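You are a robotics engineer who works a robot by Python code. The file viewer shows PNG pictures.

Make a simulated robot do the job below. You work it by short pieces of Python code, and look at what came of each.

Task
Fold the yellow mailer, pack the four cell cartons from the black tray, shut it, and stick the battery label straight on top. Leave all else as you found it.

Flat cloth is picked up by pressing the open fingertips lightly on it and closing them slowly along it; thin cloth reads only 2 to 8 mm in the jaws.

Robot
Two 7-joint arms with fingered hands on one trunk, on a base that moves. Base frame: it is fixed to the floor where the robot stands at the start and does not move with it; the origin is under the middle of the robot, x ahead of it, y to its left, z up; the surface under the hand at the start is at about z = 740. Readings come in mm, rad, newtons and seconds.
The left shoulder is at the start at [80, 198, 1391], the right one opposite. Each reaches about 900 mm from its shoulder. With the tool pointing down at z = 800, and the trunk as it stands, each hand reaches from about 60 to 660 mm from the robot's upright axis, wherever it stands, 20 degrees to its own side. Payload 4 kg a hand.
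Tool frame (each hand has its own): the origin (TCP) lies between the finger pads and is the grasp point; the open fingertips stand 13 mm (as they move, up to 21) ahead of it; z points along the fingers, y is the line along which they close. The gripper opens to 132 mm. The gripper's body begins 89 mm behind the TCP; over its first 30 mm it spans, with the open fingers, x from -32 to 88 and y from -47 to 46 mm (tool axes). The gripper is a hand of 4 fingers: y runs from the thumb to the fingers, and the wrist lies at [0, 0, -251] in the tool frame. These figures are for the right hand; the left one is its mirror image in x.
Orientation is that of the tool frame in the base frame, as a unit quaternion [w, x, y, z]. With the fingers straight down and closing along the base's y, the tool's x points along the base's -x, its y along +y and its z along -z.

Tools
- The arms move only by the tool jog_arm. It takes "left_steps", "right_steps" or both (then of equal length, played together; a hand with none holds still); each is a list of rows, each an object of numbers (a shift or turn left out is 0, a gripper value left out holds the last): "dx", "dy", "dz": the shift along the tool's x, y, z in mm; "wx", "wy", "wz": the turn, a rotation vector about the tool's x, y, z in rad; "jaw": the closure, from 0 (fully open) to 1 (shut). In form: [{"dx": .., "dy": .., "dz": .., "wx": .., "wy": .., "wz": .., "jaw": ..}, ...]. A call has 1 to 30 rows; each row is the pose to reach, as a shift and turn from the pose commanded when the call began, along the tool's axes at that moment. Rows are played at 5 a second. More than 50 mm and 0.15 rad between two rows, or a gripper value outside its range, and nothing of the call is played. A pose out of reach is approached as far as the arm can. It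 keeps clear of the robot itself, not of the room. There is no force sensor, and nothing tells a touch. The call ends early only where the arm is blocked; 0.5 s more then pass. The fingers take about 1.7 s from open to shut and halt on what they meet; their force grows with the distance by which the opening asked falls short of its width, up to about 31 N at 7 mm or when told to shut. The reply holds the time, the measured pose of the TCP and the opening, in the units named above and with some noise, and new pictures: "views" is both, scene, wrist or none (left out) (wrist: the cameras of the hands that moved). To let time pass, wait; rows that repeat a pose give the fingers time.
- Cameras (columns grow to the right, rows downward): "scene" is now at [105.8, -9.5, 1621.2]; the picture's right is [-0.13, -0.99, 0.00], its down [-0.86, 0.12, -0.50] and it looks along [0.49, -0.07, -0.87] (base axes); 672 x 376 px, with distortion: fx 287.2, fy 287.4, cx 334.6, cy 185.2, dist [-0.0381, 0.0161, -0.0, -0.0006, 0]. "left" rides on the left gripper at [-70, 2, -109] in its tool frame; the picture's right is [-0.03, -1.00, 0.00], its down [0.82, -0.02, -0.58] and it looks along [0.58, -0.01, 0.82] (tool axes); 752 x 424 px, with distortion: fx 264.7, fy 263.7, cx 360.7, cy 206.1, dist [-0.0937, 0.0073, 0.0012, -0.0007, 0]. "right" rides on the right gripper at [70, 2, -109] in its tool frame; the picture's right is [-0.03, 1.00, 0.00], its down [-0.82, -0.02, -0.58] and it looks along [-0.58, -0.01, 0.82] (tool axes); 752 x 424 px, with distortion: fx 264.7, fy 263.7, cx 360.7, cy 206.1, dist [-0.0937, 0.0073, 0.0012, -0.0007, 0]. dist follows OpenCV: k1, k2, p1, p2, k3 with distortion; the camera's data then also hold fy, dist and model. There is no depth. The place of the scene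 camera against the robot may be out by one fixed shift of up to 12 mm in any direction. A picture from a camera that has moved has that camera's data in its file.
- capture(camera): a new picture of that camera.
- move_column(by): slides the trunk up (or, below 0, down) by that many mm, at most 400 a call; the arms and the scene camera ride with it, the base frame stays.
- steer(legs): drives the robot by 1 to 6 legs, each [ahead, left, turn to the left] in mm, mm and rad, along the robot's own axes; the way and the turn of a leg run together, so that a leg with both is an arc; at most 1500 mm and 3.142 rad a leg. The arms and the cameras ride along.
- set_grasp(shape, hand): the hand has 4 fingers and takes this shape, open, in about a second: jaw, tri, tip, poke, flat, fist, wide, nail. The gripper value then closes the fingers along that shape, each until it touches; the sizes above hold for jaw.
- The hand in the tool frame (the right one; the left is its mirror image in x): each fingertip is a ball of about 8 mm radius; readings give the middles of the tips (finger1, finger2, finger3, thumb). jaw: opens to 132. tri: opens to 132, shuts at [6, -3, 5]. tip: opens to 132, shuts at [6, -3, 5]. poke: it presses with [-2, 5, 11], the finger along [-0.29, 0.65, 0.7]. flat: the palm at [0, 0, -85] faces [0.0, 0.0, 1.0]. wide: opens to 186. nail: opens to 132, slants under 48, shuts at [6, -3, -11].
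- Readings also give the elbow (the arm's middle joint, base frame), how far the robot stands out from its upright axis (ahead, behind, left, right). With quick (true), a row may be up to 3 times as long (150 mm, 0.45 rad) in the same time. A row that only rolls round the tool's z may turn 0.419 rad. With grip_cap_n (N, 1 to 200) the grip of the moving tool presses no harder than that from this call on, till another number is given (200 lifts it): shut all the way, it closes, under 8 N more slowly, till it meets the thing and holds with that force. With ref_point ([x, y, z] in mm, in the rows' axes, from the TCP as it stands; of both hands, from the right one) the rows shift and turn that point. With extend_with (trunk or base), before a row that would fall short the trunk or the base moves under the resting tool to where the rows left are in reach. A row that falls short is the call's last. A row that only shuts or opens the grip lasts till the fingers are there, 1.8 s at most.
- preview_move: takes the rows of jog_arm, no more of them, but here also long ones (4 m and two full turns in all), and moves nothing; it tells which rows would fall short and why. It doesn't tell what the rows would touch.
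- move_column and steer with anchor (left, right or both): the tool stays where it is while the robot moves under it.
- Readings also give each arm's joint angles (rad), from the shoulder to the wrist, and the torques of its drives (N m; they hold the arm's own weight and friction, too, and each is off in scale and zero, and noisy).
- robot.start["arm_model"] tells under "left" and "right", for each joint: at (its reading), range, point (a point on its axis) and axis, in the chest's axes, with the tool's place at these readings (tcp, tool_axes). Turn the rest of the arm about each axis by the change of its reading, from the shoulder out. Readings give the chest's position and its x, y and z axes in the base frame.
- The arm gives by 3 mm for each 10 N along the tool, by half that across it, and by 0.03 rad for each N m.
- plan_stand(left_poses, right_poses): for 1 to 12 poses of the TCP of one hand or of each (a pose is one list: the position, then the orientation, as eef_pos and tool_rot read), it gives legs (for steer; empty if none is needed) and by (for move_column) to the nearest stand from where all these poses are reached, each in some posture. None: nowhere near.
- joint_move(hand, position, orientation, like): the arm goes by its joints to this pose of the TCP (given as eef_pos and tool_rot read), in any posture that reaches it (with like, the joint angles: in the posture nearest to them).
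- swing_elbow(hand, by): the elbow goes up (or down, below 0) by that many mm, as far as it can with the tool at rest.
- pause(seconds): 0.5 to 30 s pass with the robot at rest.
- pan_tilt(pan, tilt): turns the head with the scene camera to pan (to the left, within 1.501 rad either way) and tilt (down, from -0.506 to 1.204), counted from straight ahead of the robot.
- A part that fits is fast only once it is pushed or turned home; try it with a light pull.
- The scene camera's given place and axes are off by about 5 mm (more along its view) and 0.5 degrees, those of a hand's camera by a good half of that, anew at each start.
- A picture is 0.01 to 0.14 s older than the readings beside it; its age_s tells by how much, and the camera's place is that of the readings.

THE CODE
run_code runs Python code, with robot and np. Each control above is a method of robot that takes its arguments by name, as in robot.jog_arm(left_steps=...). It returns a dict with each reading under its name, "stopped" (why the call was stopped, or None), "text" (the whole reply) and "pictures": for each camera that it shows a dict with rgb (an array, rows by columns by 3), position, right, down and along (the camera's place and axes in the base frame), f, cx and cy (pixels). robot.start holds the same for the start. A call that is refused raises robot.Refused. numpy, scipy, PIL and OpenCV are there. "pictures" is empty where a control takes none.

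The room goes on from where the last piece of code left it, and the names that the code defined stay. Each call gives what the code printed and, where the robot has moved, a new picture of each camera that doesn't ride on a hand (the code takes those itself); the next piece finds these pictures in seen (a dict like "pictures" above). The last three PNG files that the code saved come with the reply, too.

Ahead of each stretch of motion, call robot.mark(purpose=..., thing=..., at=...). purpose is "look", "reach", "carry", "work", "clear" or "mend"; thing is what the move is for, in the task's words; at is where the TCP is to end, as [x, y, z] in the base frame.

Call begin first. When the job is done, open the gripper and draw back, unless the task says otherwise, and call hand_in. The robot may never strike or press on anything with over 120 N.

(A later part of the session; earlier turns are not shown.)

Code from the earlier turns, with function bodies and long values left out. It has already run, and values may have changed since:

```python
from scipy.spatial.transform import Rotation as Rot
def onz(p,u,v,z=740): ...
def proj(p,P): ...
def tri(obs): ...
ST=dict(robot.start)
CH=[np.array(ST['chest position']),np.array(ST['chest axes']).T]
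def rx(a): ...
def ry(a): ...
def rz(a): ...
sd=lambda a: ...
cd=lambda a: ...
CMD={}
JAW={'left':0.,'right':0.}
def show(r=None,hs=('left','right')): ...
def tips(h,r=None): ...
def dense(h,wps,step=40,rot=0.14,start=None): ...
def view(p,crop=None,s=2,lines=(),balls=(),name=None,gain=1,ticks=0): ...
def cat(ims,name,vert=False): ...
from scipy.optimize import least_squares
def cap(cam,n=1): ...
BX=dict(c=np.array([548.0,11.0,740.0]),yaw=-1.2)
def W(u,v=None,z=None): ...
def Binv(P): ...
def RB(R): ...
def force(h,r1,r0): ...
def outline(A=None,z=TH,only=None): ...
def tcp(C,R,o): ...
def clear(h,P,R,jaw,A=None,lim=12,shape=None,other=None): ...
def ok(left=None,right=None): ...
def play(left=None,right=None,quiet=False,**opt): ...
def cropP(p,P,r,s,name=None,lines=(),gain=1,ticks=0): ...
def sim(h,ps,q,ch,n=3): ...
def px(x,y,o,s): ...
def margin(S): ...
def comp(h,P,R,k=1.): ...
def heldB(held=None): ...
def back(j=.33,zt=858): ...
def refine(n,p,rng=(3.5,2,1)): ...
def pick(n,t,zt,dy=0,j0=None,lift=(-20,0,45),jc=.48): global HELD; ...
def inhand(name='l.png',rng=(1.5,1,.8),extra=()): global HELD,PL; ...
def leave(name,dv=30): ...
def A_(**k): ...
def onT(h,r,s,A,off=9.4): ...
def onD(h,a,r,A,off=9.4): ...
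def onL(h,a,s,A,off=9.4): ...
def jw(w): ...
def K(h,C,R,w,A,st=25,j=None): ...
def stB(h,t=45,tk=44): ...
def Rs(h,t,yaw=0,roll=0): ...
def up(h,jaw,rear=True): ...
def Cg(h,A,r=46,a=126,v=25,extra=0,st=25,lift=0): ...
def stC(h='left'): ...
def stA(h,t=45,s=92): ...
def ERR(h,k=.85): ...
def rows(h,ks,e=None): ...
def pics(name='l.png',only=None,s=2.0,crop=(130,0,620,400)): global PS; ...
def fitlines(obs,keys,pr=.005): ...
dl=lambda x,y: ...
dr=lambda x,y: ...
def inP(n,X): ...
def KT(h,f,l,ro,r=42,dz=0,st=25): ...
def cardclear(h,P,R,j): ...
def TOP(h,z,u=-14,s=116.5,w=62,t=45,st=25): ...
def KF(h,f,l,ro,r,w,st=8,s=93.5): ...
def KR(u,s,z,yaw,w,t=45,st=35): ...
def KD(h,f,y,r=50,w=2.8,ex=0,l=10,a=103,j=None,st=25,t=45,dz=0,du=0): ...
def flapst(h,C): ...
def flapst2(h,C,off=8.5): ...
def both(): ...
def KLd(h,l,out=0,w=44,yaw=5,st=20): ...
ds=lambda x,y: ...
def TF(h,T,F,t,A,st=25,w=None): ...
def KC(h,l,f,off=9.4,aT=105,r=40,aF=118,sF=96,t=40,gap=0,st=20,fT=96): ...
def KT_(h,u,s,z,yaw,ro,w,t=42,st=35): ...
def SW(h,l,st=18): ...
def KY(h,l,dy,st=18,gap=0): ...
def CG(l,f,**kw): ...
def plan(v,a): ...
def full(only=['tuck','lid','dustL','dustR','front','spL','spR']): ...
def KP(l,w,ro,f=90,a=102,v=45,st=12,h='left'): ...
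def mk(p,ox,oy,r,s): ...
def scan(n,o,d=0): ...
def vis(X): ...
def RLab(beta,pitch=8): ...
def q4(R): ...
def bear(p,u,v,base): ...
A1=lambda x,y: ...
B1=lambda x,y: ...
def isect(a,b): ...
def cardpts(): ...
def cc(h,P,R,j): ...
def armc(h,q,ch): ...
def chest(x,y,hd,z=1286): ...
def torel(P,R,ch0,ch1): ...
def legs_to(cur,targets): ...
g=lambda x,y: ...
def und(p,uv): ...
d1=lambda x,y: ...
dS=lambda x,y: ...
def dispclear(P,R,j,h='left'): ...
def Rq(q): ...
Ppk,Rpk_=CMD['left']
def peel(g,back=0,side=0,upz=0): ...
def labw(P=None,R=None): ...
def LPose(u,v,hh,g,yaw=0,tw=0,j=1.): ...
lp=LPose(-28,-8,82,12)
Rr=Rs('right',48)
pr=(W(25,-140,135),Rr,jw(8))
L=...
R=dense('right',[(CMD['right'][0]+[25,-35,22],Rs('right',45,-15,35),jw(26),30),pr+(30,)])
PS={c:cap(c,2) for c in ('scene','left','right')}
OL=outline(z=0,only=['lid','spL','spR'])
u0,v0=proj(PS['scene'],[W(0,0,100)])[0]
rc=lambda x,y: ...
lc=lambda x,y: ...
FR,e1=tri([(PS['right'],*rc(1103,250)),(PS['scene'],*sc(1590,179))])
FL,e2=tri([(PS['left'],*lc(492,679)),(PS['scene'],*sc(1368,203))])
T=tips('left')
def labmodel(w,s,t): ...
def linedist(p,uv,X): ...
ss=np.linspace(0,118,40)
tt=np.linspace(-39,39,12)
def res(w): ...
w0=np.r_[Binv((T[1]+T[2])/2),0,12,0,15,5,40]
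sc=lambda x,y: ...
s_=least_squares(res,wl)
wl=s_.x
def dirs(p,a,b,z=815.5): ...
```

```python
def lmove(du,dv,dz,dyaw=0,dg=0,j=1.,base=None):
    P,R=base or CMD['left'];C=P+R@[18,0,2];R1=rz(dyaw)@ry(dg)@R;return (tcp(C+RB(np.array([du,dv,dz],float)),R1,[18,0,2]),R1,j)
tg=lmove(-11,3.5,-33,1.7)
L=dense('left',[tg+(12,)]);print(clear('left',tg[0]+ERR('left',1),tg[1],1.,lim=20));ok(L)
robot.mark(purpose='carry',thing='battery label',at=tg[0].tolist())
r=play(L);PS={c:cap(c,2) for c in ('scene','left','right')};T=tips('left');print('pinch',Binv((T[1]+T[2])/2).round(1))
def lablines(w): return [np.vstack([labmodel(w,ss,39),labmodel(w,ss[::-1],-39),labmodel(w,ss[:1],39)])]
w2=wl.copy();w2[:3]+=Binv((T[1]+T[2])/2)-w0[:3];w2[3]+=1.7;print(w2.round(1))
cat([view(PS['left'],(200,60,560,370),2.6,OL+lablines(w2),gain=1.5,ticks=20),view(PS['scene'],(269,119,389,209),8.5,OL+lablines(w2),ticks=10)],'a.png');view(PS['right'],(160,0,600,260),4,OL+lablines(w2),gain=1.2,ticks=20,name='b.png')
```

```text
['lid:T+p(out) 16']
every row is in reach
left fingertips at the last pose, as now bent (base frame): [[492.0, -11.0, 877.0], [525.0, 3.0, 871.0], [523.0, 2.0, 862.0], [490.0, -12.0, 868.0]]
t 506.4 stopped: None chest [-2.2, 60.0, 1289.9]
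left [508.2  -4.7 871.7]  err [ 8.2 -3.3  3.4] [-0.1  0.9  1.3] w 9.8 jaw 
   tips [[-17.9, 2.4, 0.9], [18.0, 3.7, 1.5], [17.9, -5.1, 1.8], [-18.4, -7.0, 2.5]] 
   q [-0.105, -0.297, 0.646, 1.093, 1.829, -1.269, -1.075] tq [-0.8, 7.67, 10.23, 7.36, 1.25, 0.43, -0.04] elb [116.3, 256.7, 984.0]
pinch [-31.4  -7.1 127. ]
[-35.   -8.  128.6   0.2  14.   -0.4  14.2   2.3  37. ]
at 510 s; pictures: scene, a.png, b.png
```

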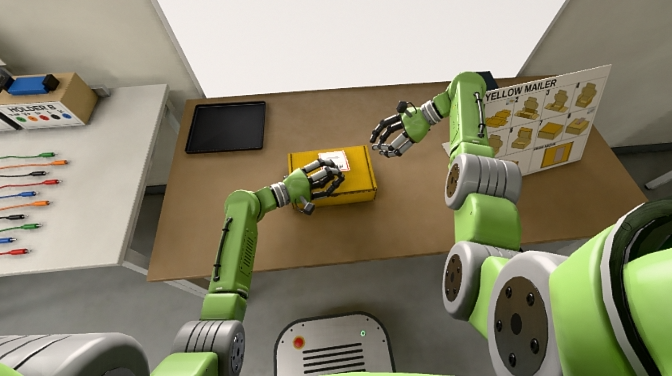

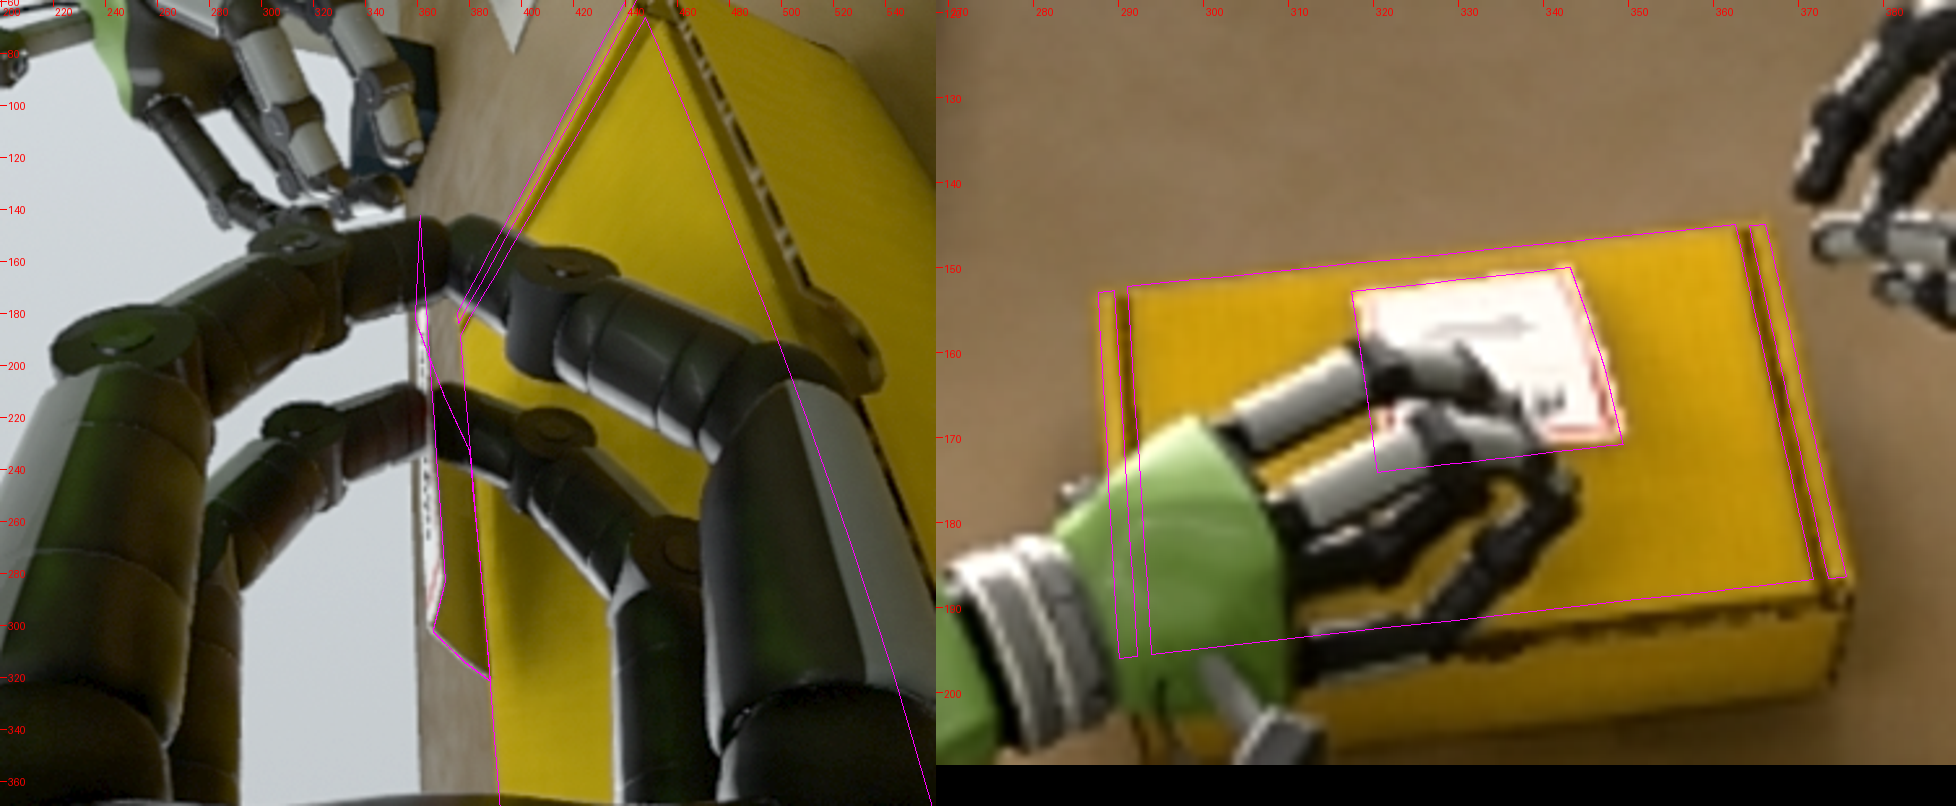

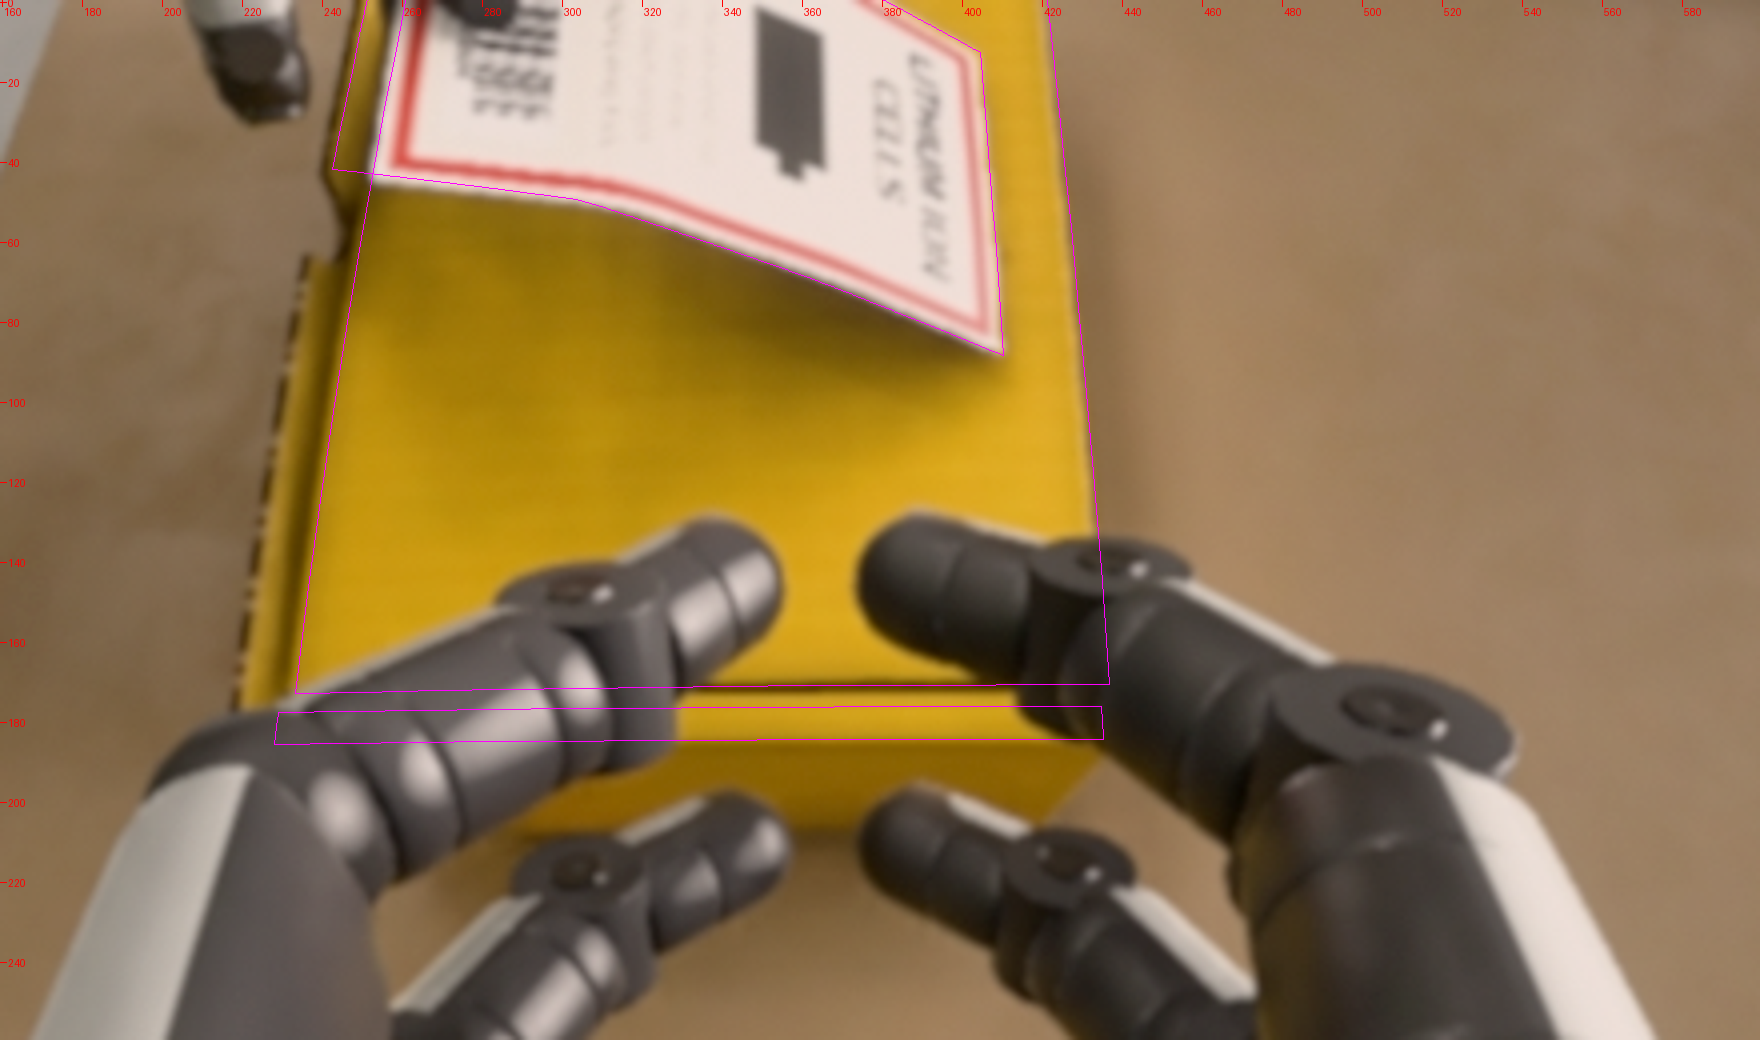

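```python
def RP(u,z,w,v=-9,t=0,ro=0):
    R=Rs('right',t,0,ro);return (tcp(W(u,v,z),R,[0,0,5]),R,jw(w))
tg=lmove(-2.5,0,-10.5)
Rr_=dense('right',[RP(36,140,5,-75,26)+(30,),RP(44,122,3,-22,6)+(25,),RP(44,110,3)+(20,)])
L=dense('left',[tg+(4,)]);eL=ERR('left',1)
for p in Rr_+[RP(44,84,3)]: print(p[0].round(0),clear('right',*p,lim=12,other=(tg[0]+eL+[7,0,0],tg[1],1.)))
S=sim('right',Rr_+[RP(44,84,3)],np.array(ST['right_joint angles']),CH);print(margin(S),S[[0,4,-2,-1]].round(2));print(clear('left',tg[0]+eL,tg[1],1.,lim=20));ok(L,Rr_)
robot.mark(purpose='carry',thing='battery label',at=tg[0].tolist())
r=play(L,Rr_);PS={c:cap(c,2) for c in ('scene','left','right')};T=tips('left');print('pinch',Binv((T[1]+T[2])/2).round(1));print(Binv(tips('right')).round(1))
FLAT=[W(np.array([[59,30,76],[59,-48,76],[-56,-48,76],[-56,30,76],[59,30,76.]]))]
def three():
    cat([view(PS['left'],(200,60,560,370),2.6,OL+FLAT,gain=1.5,ticks=20),view(PS['scene'],(269,119,389,209),8.5,OL+FLAT,ticks=10)],'a.png');view(PS['right'],(100,0,620,380),3,OL+FLAT,gain=1.2,ticks=20,name='b.png')
three()
```

```text
[ 585. -111.  878.] []
[589. -90. 881.] []
[593. -69. 884.] []
[595. -50. 879.] []
[598. -32. 873.] []
[600. -14. 867.] ['HAND T+m-F+m 28']
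[600.  -0. 855.] ['HAND T+p-F+m 20']
[600.  -0. 829.] ['lid:F-d(out) -0', 'lid:T+d(out) 0', 'HAND T+p-F+m 17']
0.9823595278548732 [[ 0.27  0.32  0.9   0.36  1.45 -2.17  0.55  0.  ]
 [-0.09  0.27  0.97  0.48  0.94 -2.1   0.83  0.  ]
 [-0.25  0.38  0.85  0.44  0.69 -2.05  0.94  0.  ]
 [-0.25  0.4   0.78  0.44  0.65 -1.97  0.9   0.  ]]
['front:T-p(out) 12', 'front:body(in) 12', 'lid:T+p(out) 4', 'lid:body(out) 11', 'tuck:T+p(in) 11', 'tuck:body(out) 12', 'dustL:body(in) 18', 'earFL:body(in) 17', 'sideL:body(in) 14', 'spL:body(out) 13', 'inL:body(out) 14']
every row is in reach
left fingertips at the last pose, as now bent (base frame): [[489.0, -12.0, 866.0], [522.0, 3.0, 860.0], [520.0, 2.0, 852.0], [488.0, -12.0, 857.0]]
right fingertips at the last pose, as now bent (base frame): [[611.0, 19.0, 849.0], [612.0, -17.0, 850.0], [588.0, -18.0, 850.0], [587.0, 18.0, 850.0]]
t 514.8 stopped: None chest [-0.1, 61.8, 1289.0]
left [505.   -3.9 861.3]  err [ 7.5 -2.4  3.5] [-0.1  0.9  1.3] w 9.8 jaw 
   tips [[-17.9, 2.4, 0.9], [18.0, 3.7, 1.5], [17.9, -5.1, 1.8], [-18.4, -7.0, 2.5]] 
   q [-0.106, -0.284, 0.621, 1.075, 1.843, -1.265, -1.108] tq [-0.88, 7.06, 10.61, 7.47, 1.16, 0.34, -0.02] elb [115.6, 253.7, 983.8]
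right [598.7  -1.2 853.4]  err [-1.4 -0.8 -1.6] [-0.2  0.4  0.7] w 3.4 jaw 
   tips [[18.7, 9.7, 5.1], [-17.7, 9.4, 5.7], [-18.1, -10.1, 5.8], [18.1, -9.8, 5.6]] 
   q [-0.246, 0.365, 0.871, 0.436, 0.695, -2.065, 0.934] tq [1.44, 10.59, 9.45, 8.81, 0.19, 0.09, 0.03] elb [302.8, -74.4, 1110.6]
pinch [-34.6  -6.3 116.6]
[[ 52.1   9.  108.2]
 [ 52.2 -27.4 107.7]
 [ 32.7 -28.1 107.7]
 [ 32.6   8.2 107.8]]
at 518 s; pictures: scene, a.png, b.png
```

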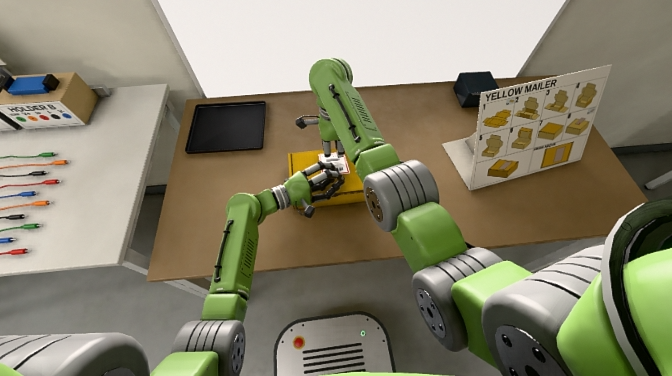

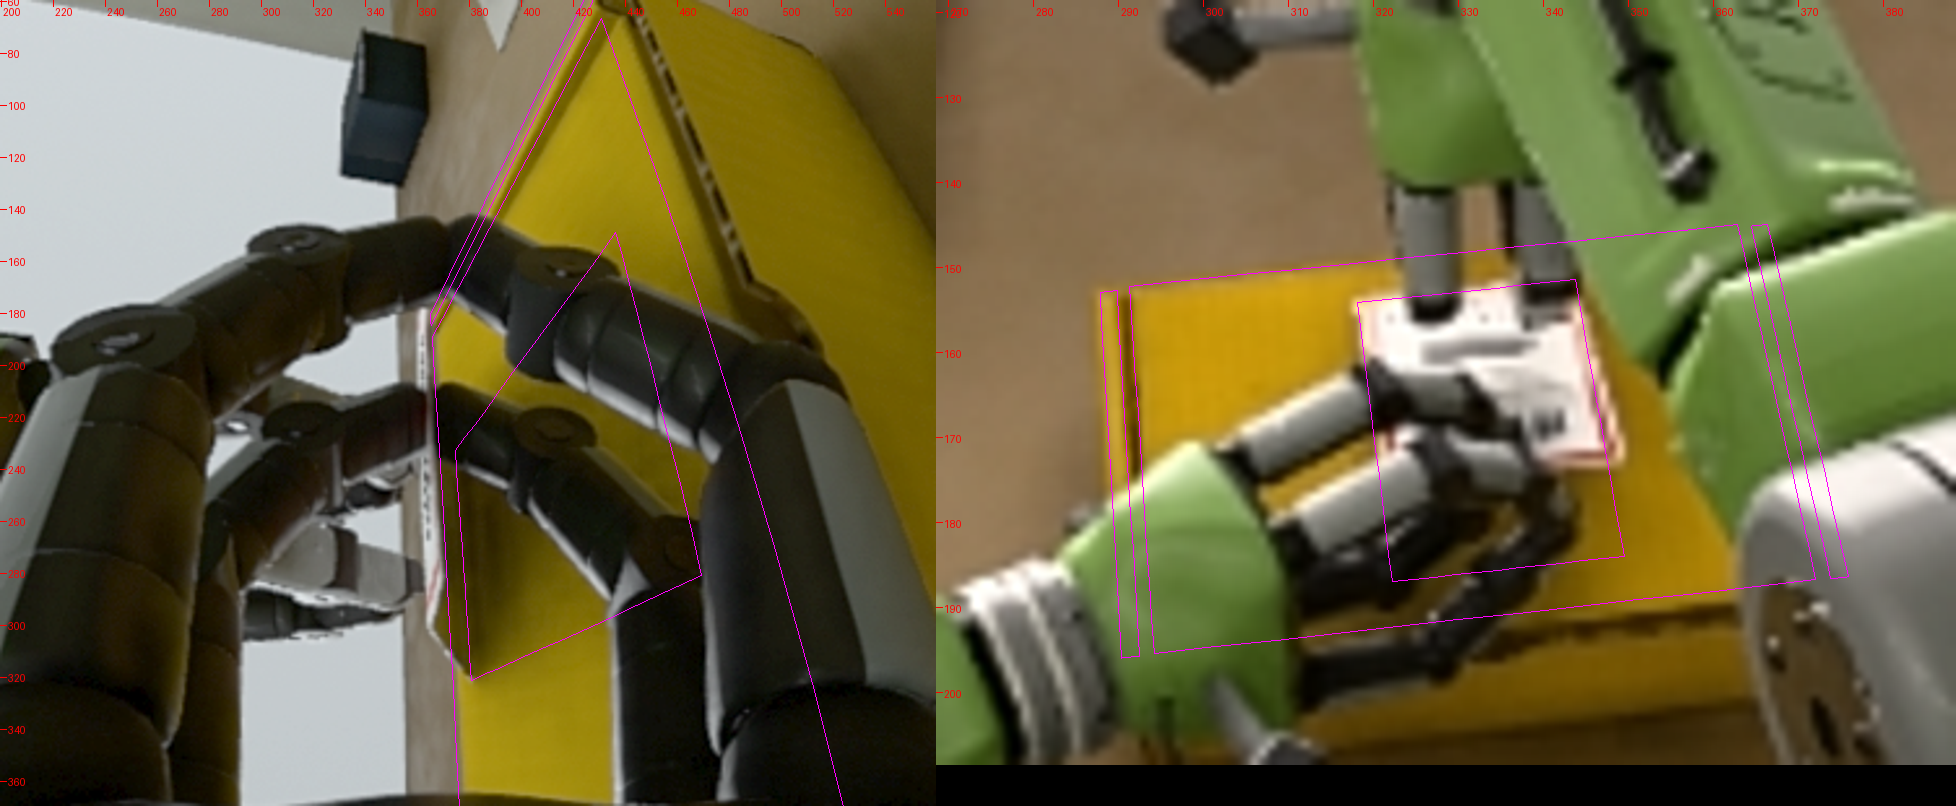

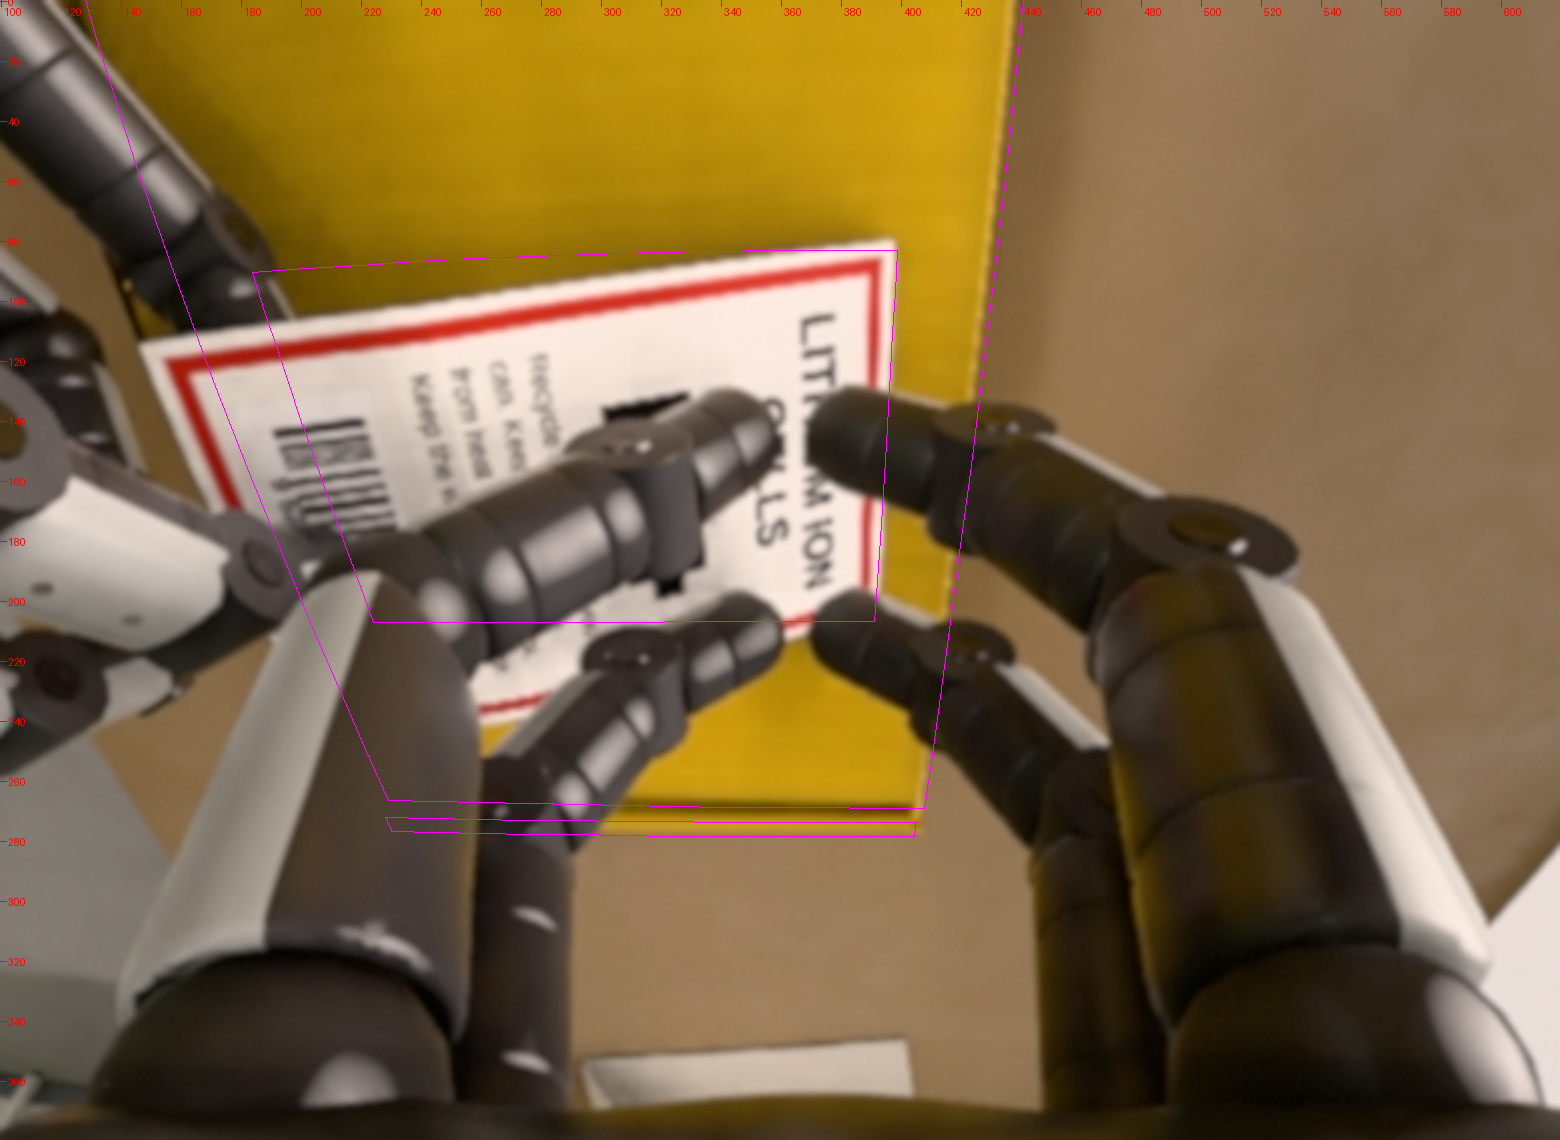

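```python
eR=ERR('right',1)
Rr_=[(lambda p:(p[0]-eR*[1,1,.5],p[1],JAW['right']))(RP(43,z,3)) for z in (101,95.5,90,85,81,78,78)]
L=[lmove(d,0,0) for d in (0,.5,3,6,7.5,7.5,7.5)];ok(L,Rr_)
robot.mark(purpose='work',thing='battery label',at=Rr_[-1][0].tolist())
r0=dict(ST);r=play(L,Rr_);PS={c:cap(c,2) for c in ('scene','left','right')};T=tips('left');print('pinch',Binv((T[1]+T[2])/2).round(1));print(Binv(tips('right')).round(1),force('right',r,r0).round(1));three()
```

```text
every row is in reach
left fingertips at the last pose, as now bent (base frame): [[497.0, -11.0, 866.0], [530.0, 3.0, 860.0], [528.0, 2.0, 851.0], [495.0, -12.0, 857.0]]
right fingertips at the last pose, as now bent (base frame): [[608.0, 19.0, 818.0], [610.0, -17.0, 817.0], [590.0, -17.0, 817.0], [589.0, 19.0, 818.0]]
t 522.7 stopped: None chest [-2.5, 62.1, 1288.5]
left [511.6  -3.  861.7]  err [ 6.6 -1.6  3.9] [-0.1  1.   1.1] w 9.8 jaw 
   tips [[-17.9, 2.4, 0.9], [18.0, 3.7, 1.5], [17.9, -5.1, 1.8], [-18.4, -7.0, 2.5]] 
   q [-0.101, -0.253, 0.611, 1.051, 1.847, -1.269, -1.11] tq [-1.39, 8.75, 11.52, 7.91, 1.52, 0.34, -0.11] elb [127.7, 256.4, 982.1]
right [599.4   1.8 829.6]  err [-1.   1.4  5.8] [-0.2  0.1  0.6] w 3.8 jaw 
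   tips [[18.7, 9.7, 5.1], [-18.4, 8.6, 5.0], [-17.4, -10.0, 5.5], [18.1, -9.8, 5.6]] 
   q [-0.248, 0.393, 0.789, 0.435, 0.648, -1.977, 0.888] tq [1.53, 6.3, 5.78, 3.98, 0.33, 0.37, -0.01] elb [301.9, -77.9, 1102.7]
pinch [-28.   -5.5 117. ]
[[ 52.9  12.   84.4]
 [ 52.1 -25.1  84.7]
 [ 33.5 -24.3  84.2]
 [ 33.4  11.2  83.9]] [-0.5 -0.4  9.5]
at 526 s; pictures: scene, a.png, b.png
```

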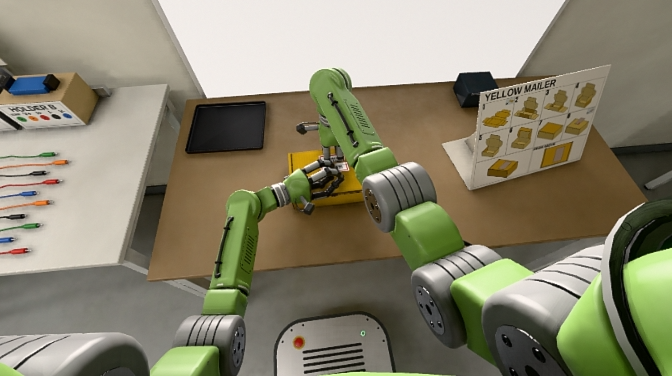

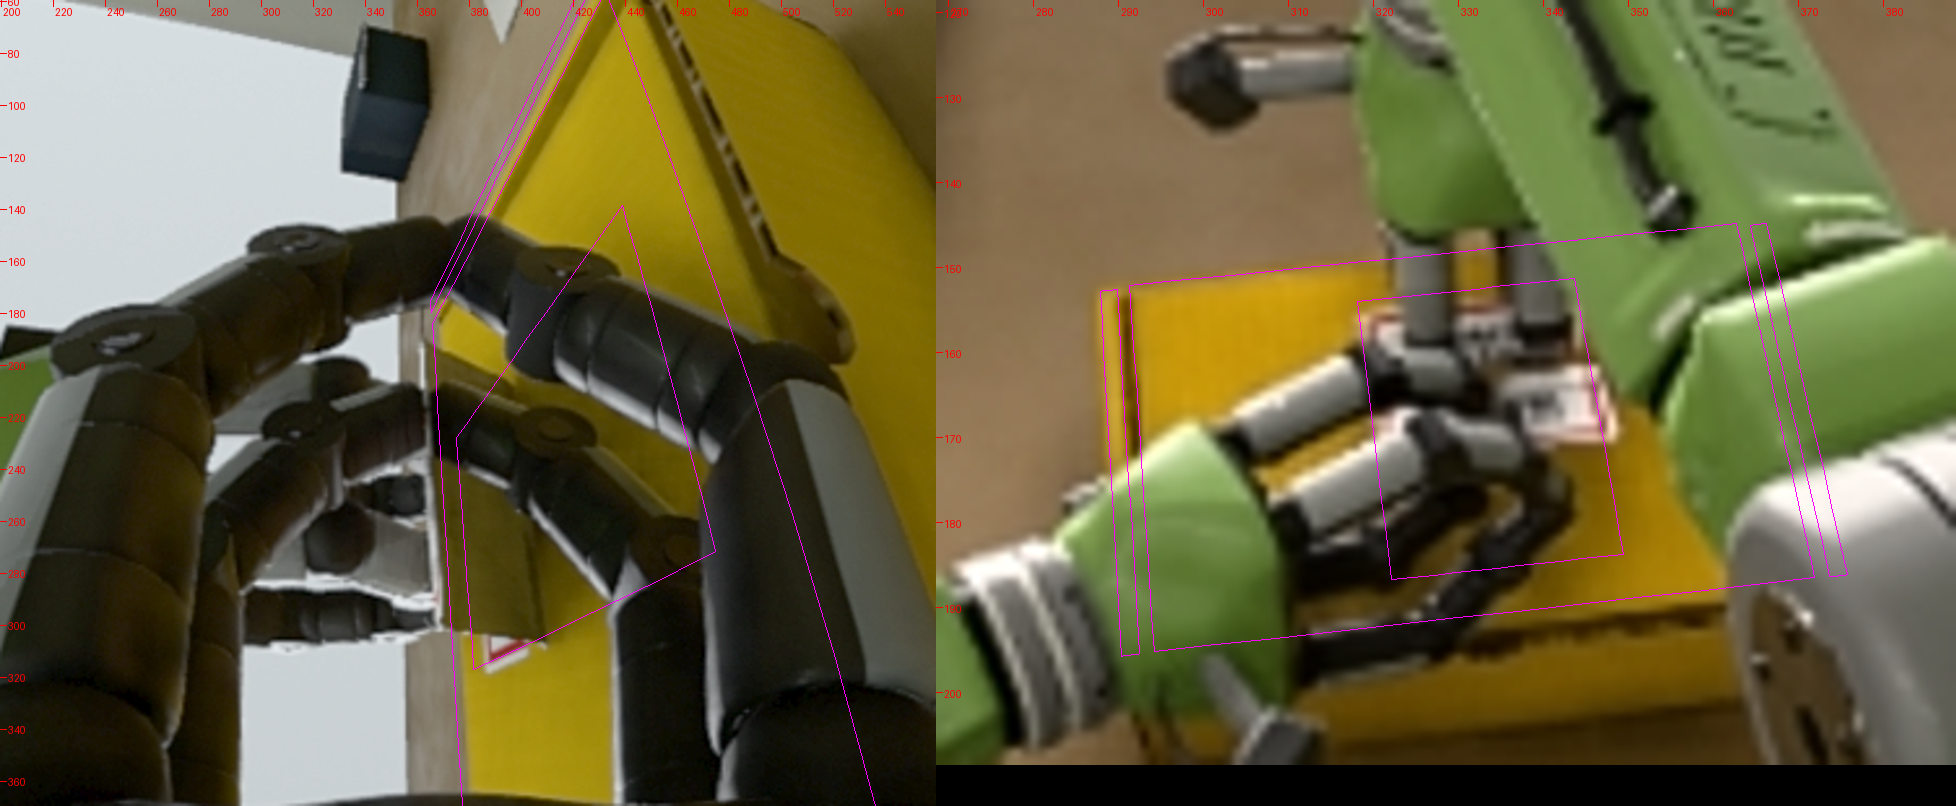

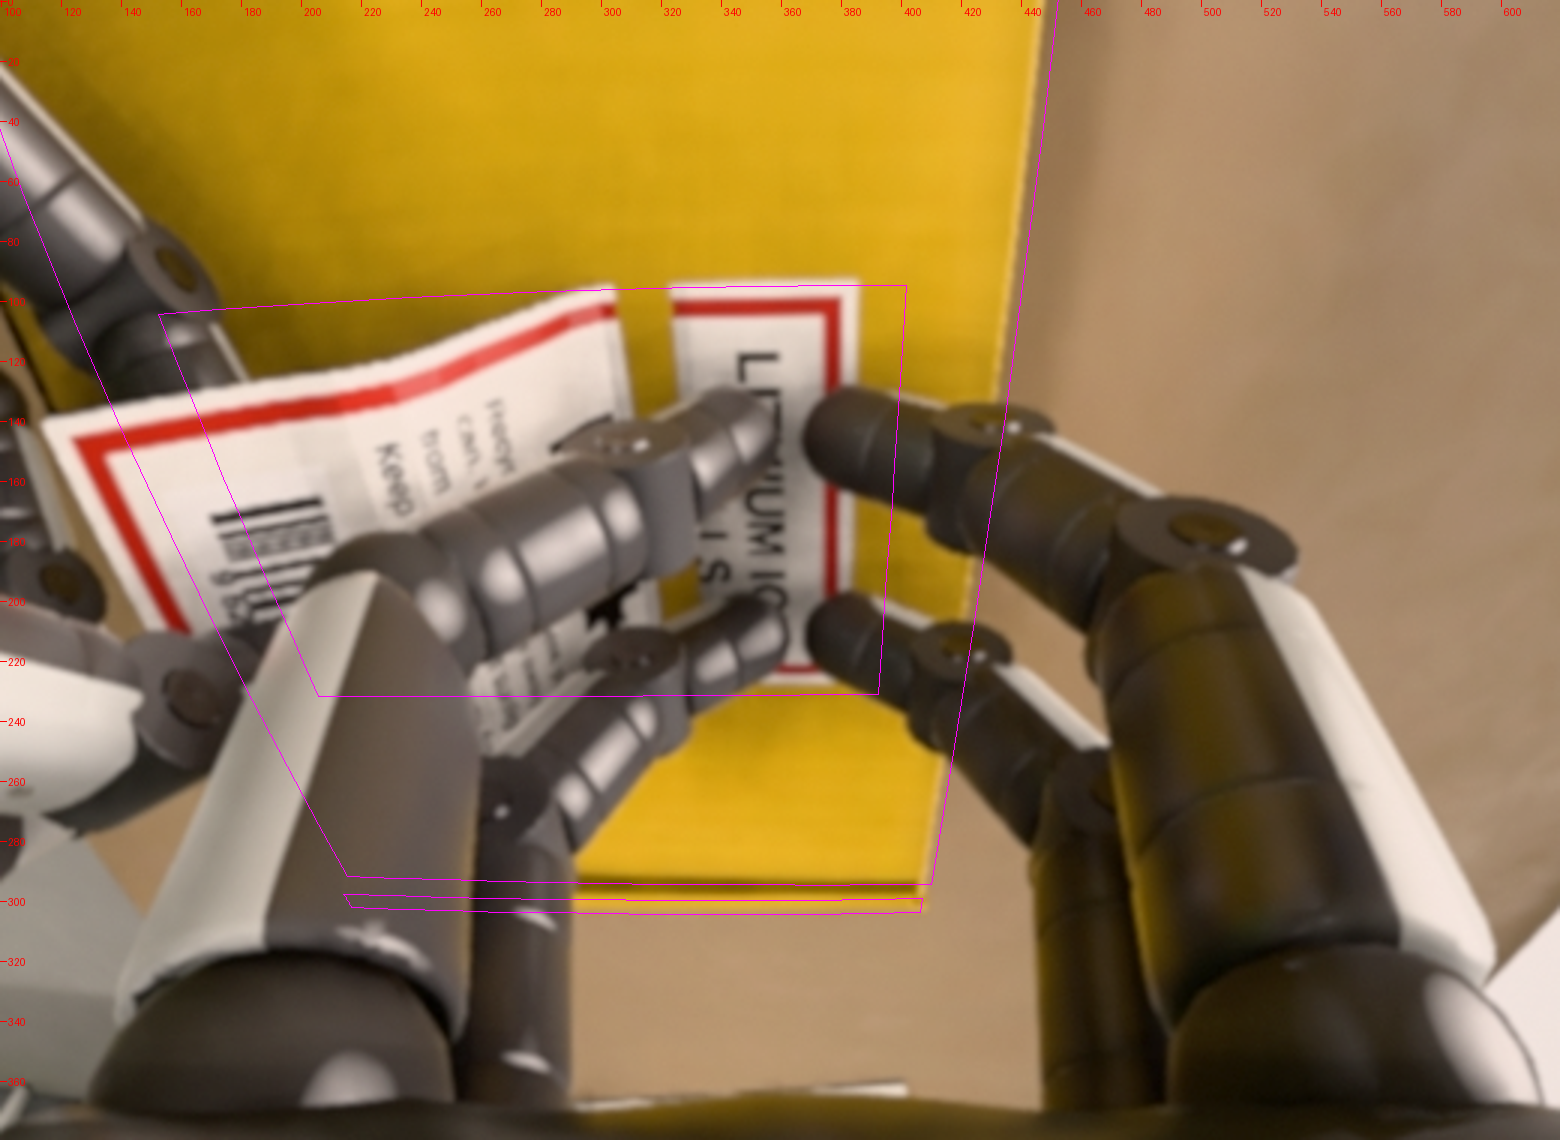

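```python
L=[lmove(0,0,1.5,j=jw(6)),lmove(0,0,3,j=jw(14)),lmove(0,0,3,j=jw(14)),lmove(-8,0,3,j=jw(14)),lmove(-18,0,3,j=jw(14)),lmove(-32,2,4,j=jw(14)),lmove(-48,8,8,j=jw(14))]
eL=ERR('left',1)
for p in L: print([c for c in clear('left',p[0]+eL,p[1],p[2],lim=7)])
print(margin(sim('left',L,np.array(ST['left_joint angles']),CH)));ok(L)
robot.mark(purpose='clear',thing='battery label',at=L[-1][0].tolist())
r=play(L);PS={c:cap(c,2) for c in ('scene','left','right')};FLAT=[W(np.array([[52,31,76],[52,-47,76],[-63,-47,76],[-63,31,76],[52,31,76.]]))];three()
```

```text
['lid:T+p(out) 5']
['lid:T+p(out) 4']
['lid:T+p(out) 4']
['lid:T+p(out) 4']
['lid:T+p(out) 4', 'tuck:T+p(in) 6']
['front:T+p(in) 5']
[]
0.3511427877963631
every row is in reach
left fingertips at the last pose, as now bent (base frame): [[449.0, -5.0, 875.0], [482.0, 10.0, 869.0], [480.0, 9.0, 860.0], [447.0, -5.0, 866.0]]
t 530.6 stopped: None chest [-3.3, 61.4, 1293.0]
left [462.9   3.6 871.1]  err [ 5.9 -2.7  5.3] [-0.   1.   1.2] w 14.3 jaw 
   tips [[-18.3, 14.9, 5.3], [18.3, 15.3, 5.3], [18.0, -14.4, 4.4], [-18.6, -15.2, 5.1]] 
   q [-0.098, -0.456, 0.682, 1.204, 1.834, -1.276, -1.084] tq [-0.3, 5.21, 9.62, 7.26, 1.22, 0.34, -0.11] elb [72.9, 260.4, 985.5]
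at 531 s; pictures: scene, a.png, b.png
```

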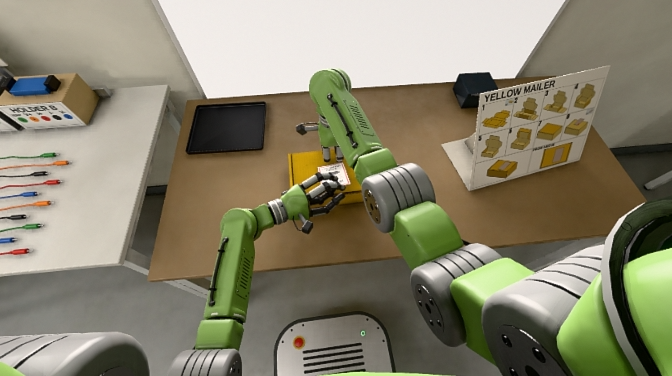

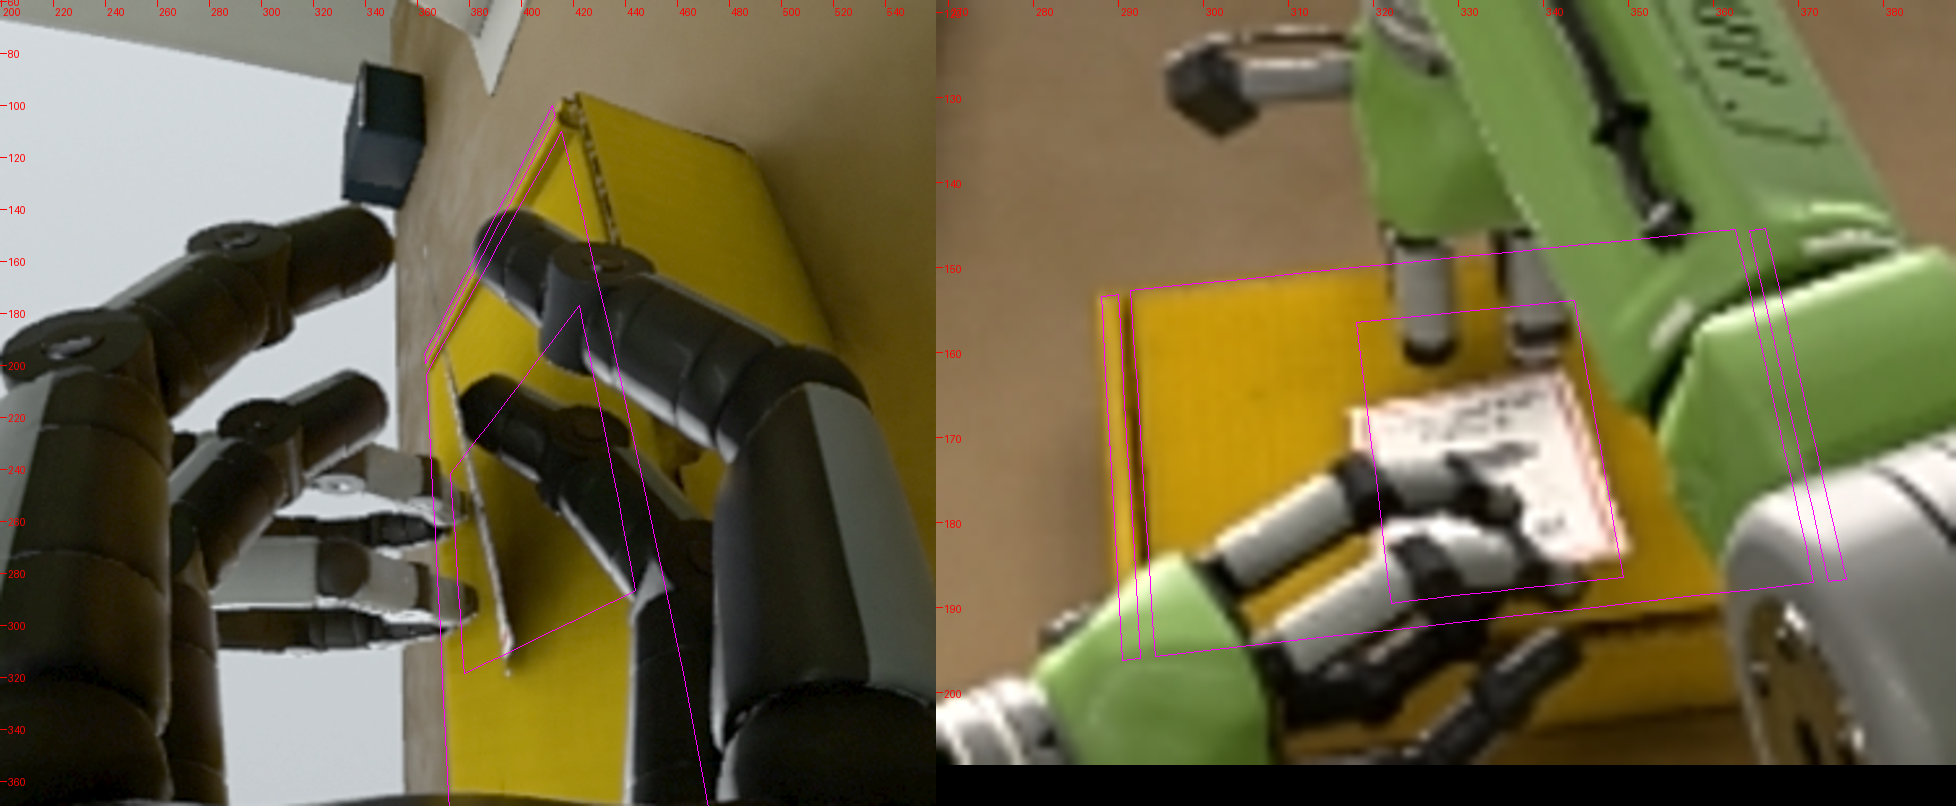

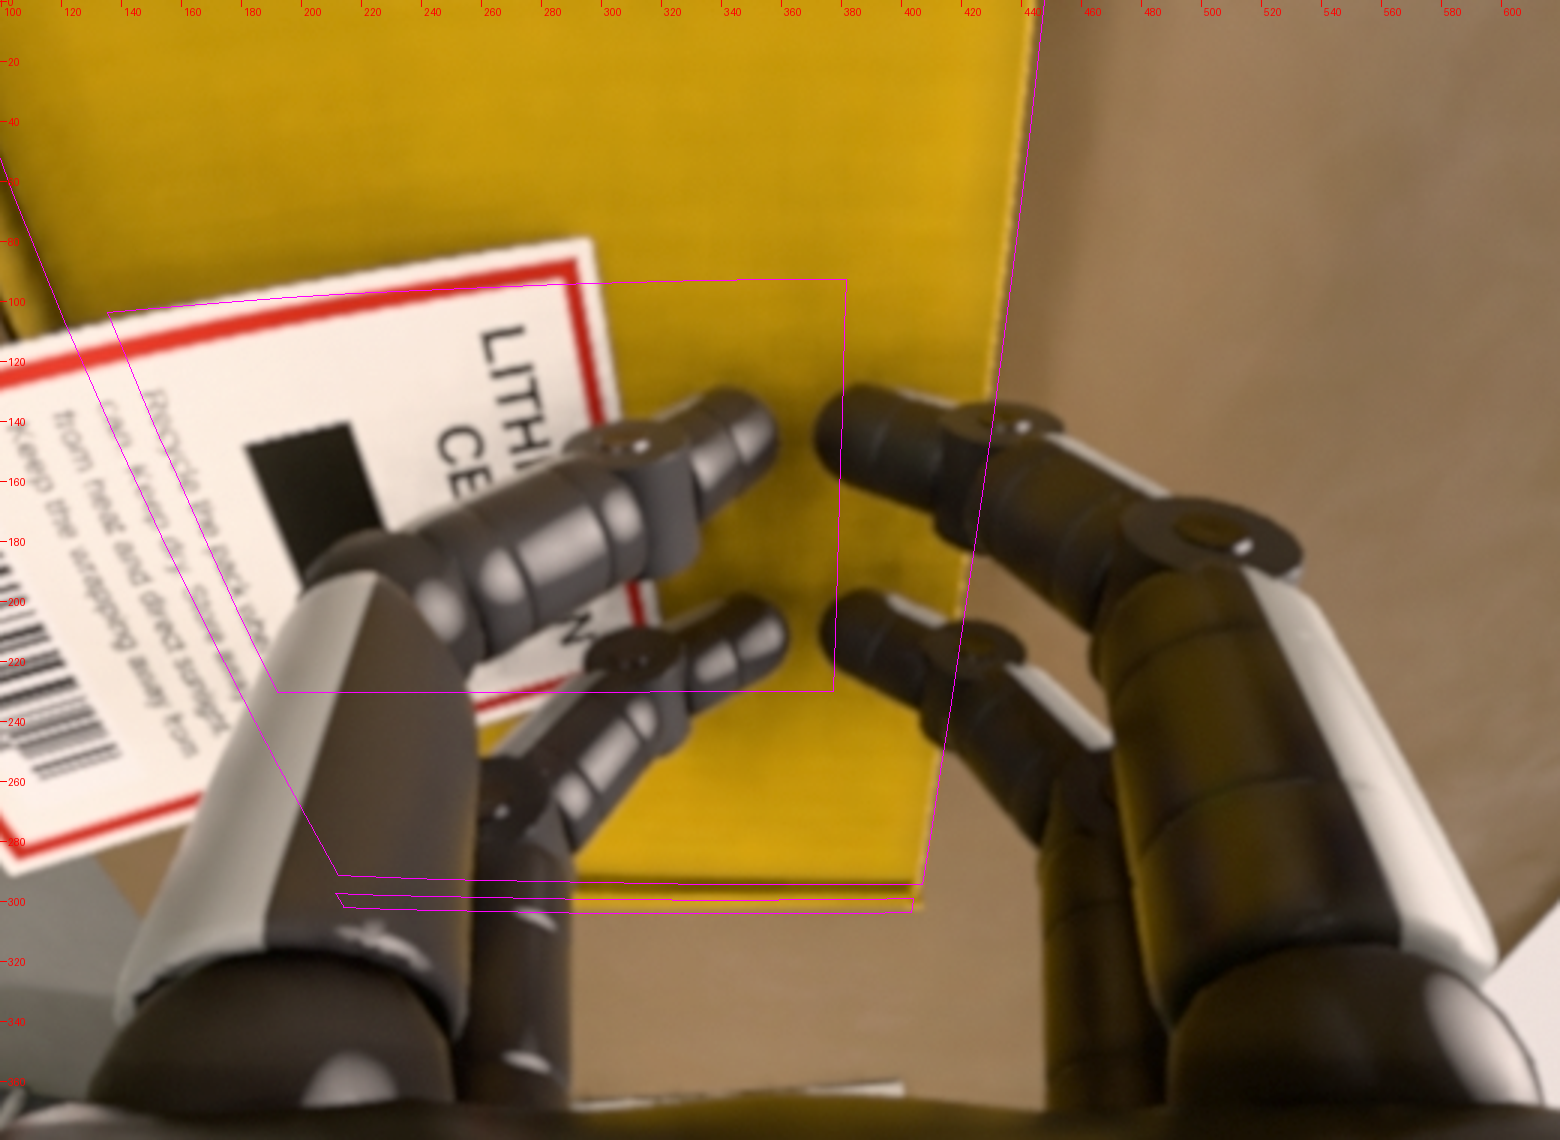

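```python
show();print(Binv(tips('right')).round(1));print(Binv(tips('left')).round(1));print(force('right',ST,r0).round(1))
PM={c:cap(c,3) for c in ('scene','left','right')}
cat([view(PM['left'],(330,160,450,340),6,gain=1.8,ticks=10),view(PM['scene'],(305,150,365,200),18,gain=.8,ticks=5)],'a.png');view(PM['right'],(0,0,752,424),2.4,gain=1.0,ticks=20,name='b.png')
```

```text
t 530.6 stopped: None chest [-3.3, 61.4, 1293.0]
left [462.9   3.6 871.1]  err [ 5.9 -2.7  5.3] [-0.   1.   1.2] w 14.3 jaw 
   tips [[-18.3, 14.9, 5.3], [18.3, 15.3, 5.3], [18.0, -14.4, 4.4], [-18.6, -15.2, 5.1]] 
   q [-0.098, -0.456, 0.682, 1.204, 1.834, -1.276, -1.084] tq [-0.3, 5.21, 9.62, 7.26, 1.22, 0.34, -0.11] elb [72.9, 260.4, 985.5]
right [601.3   1.9 831.4]  err [0.9 1.5 7.6] [-0.2 -0.3  0.9] w 4.3 jaw 
   tips [[18.2, 10.3, 5.3], [-17.9, 12.3, 6.4], [-17.6, -8.7, 4.6], [18.4, -9.6, 4.9]] 
   q [-0.248, 0.4, 0.754, 0.468, 0.646, -1.977, 0.887] tq [1.02, 6.31, 5.39, 3.88, 0.33, 0.2, 0.11] elb [302.8, -75.9, 1104.6]
[[ 55.3  11.6  86.1]
 [ 57.9 -24.4  85.1]
 [ 36.9 -24.5  86.8]
 [ 35.4  11.5  86.4]]
[[-103.9  -16.9  148.6]
 [ -71.    -2.6  141.3]
 [ -79.    -0.3  112.7]
 [-111.7  -15.2  119.6]]
[ 0.5 -0.6  9.1]
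at 531 s; pictures: a.png, b.png
```

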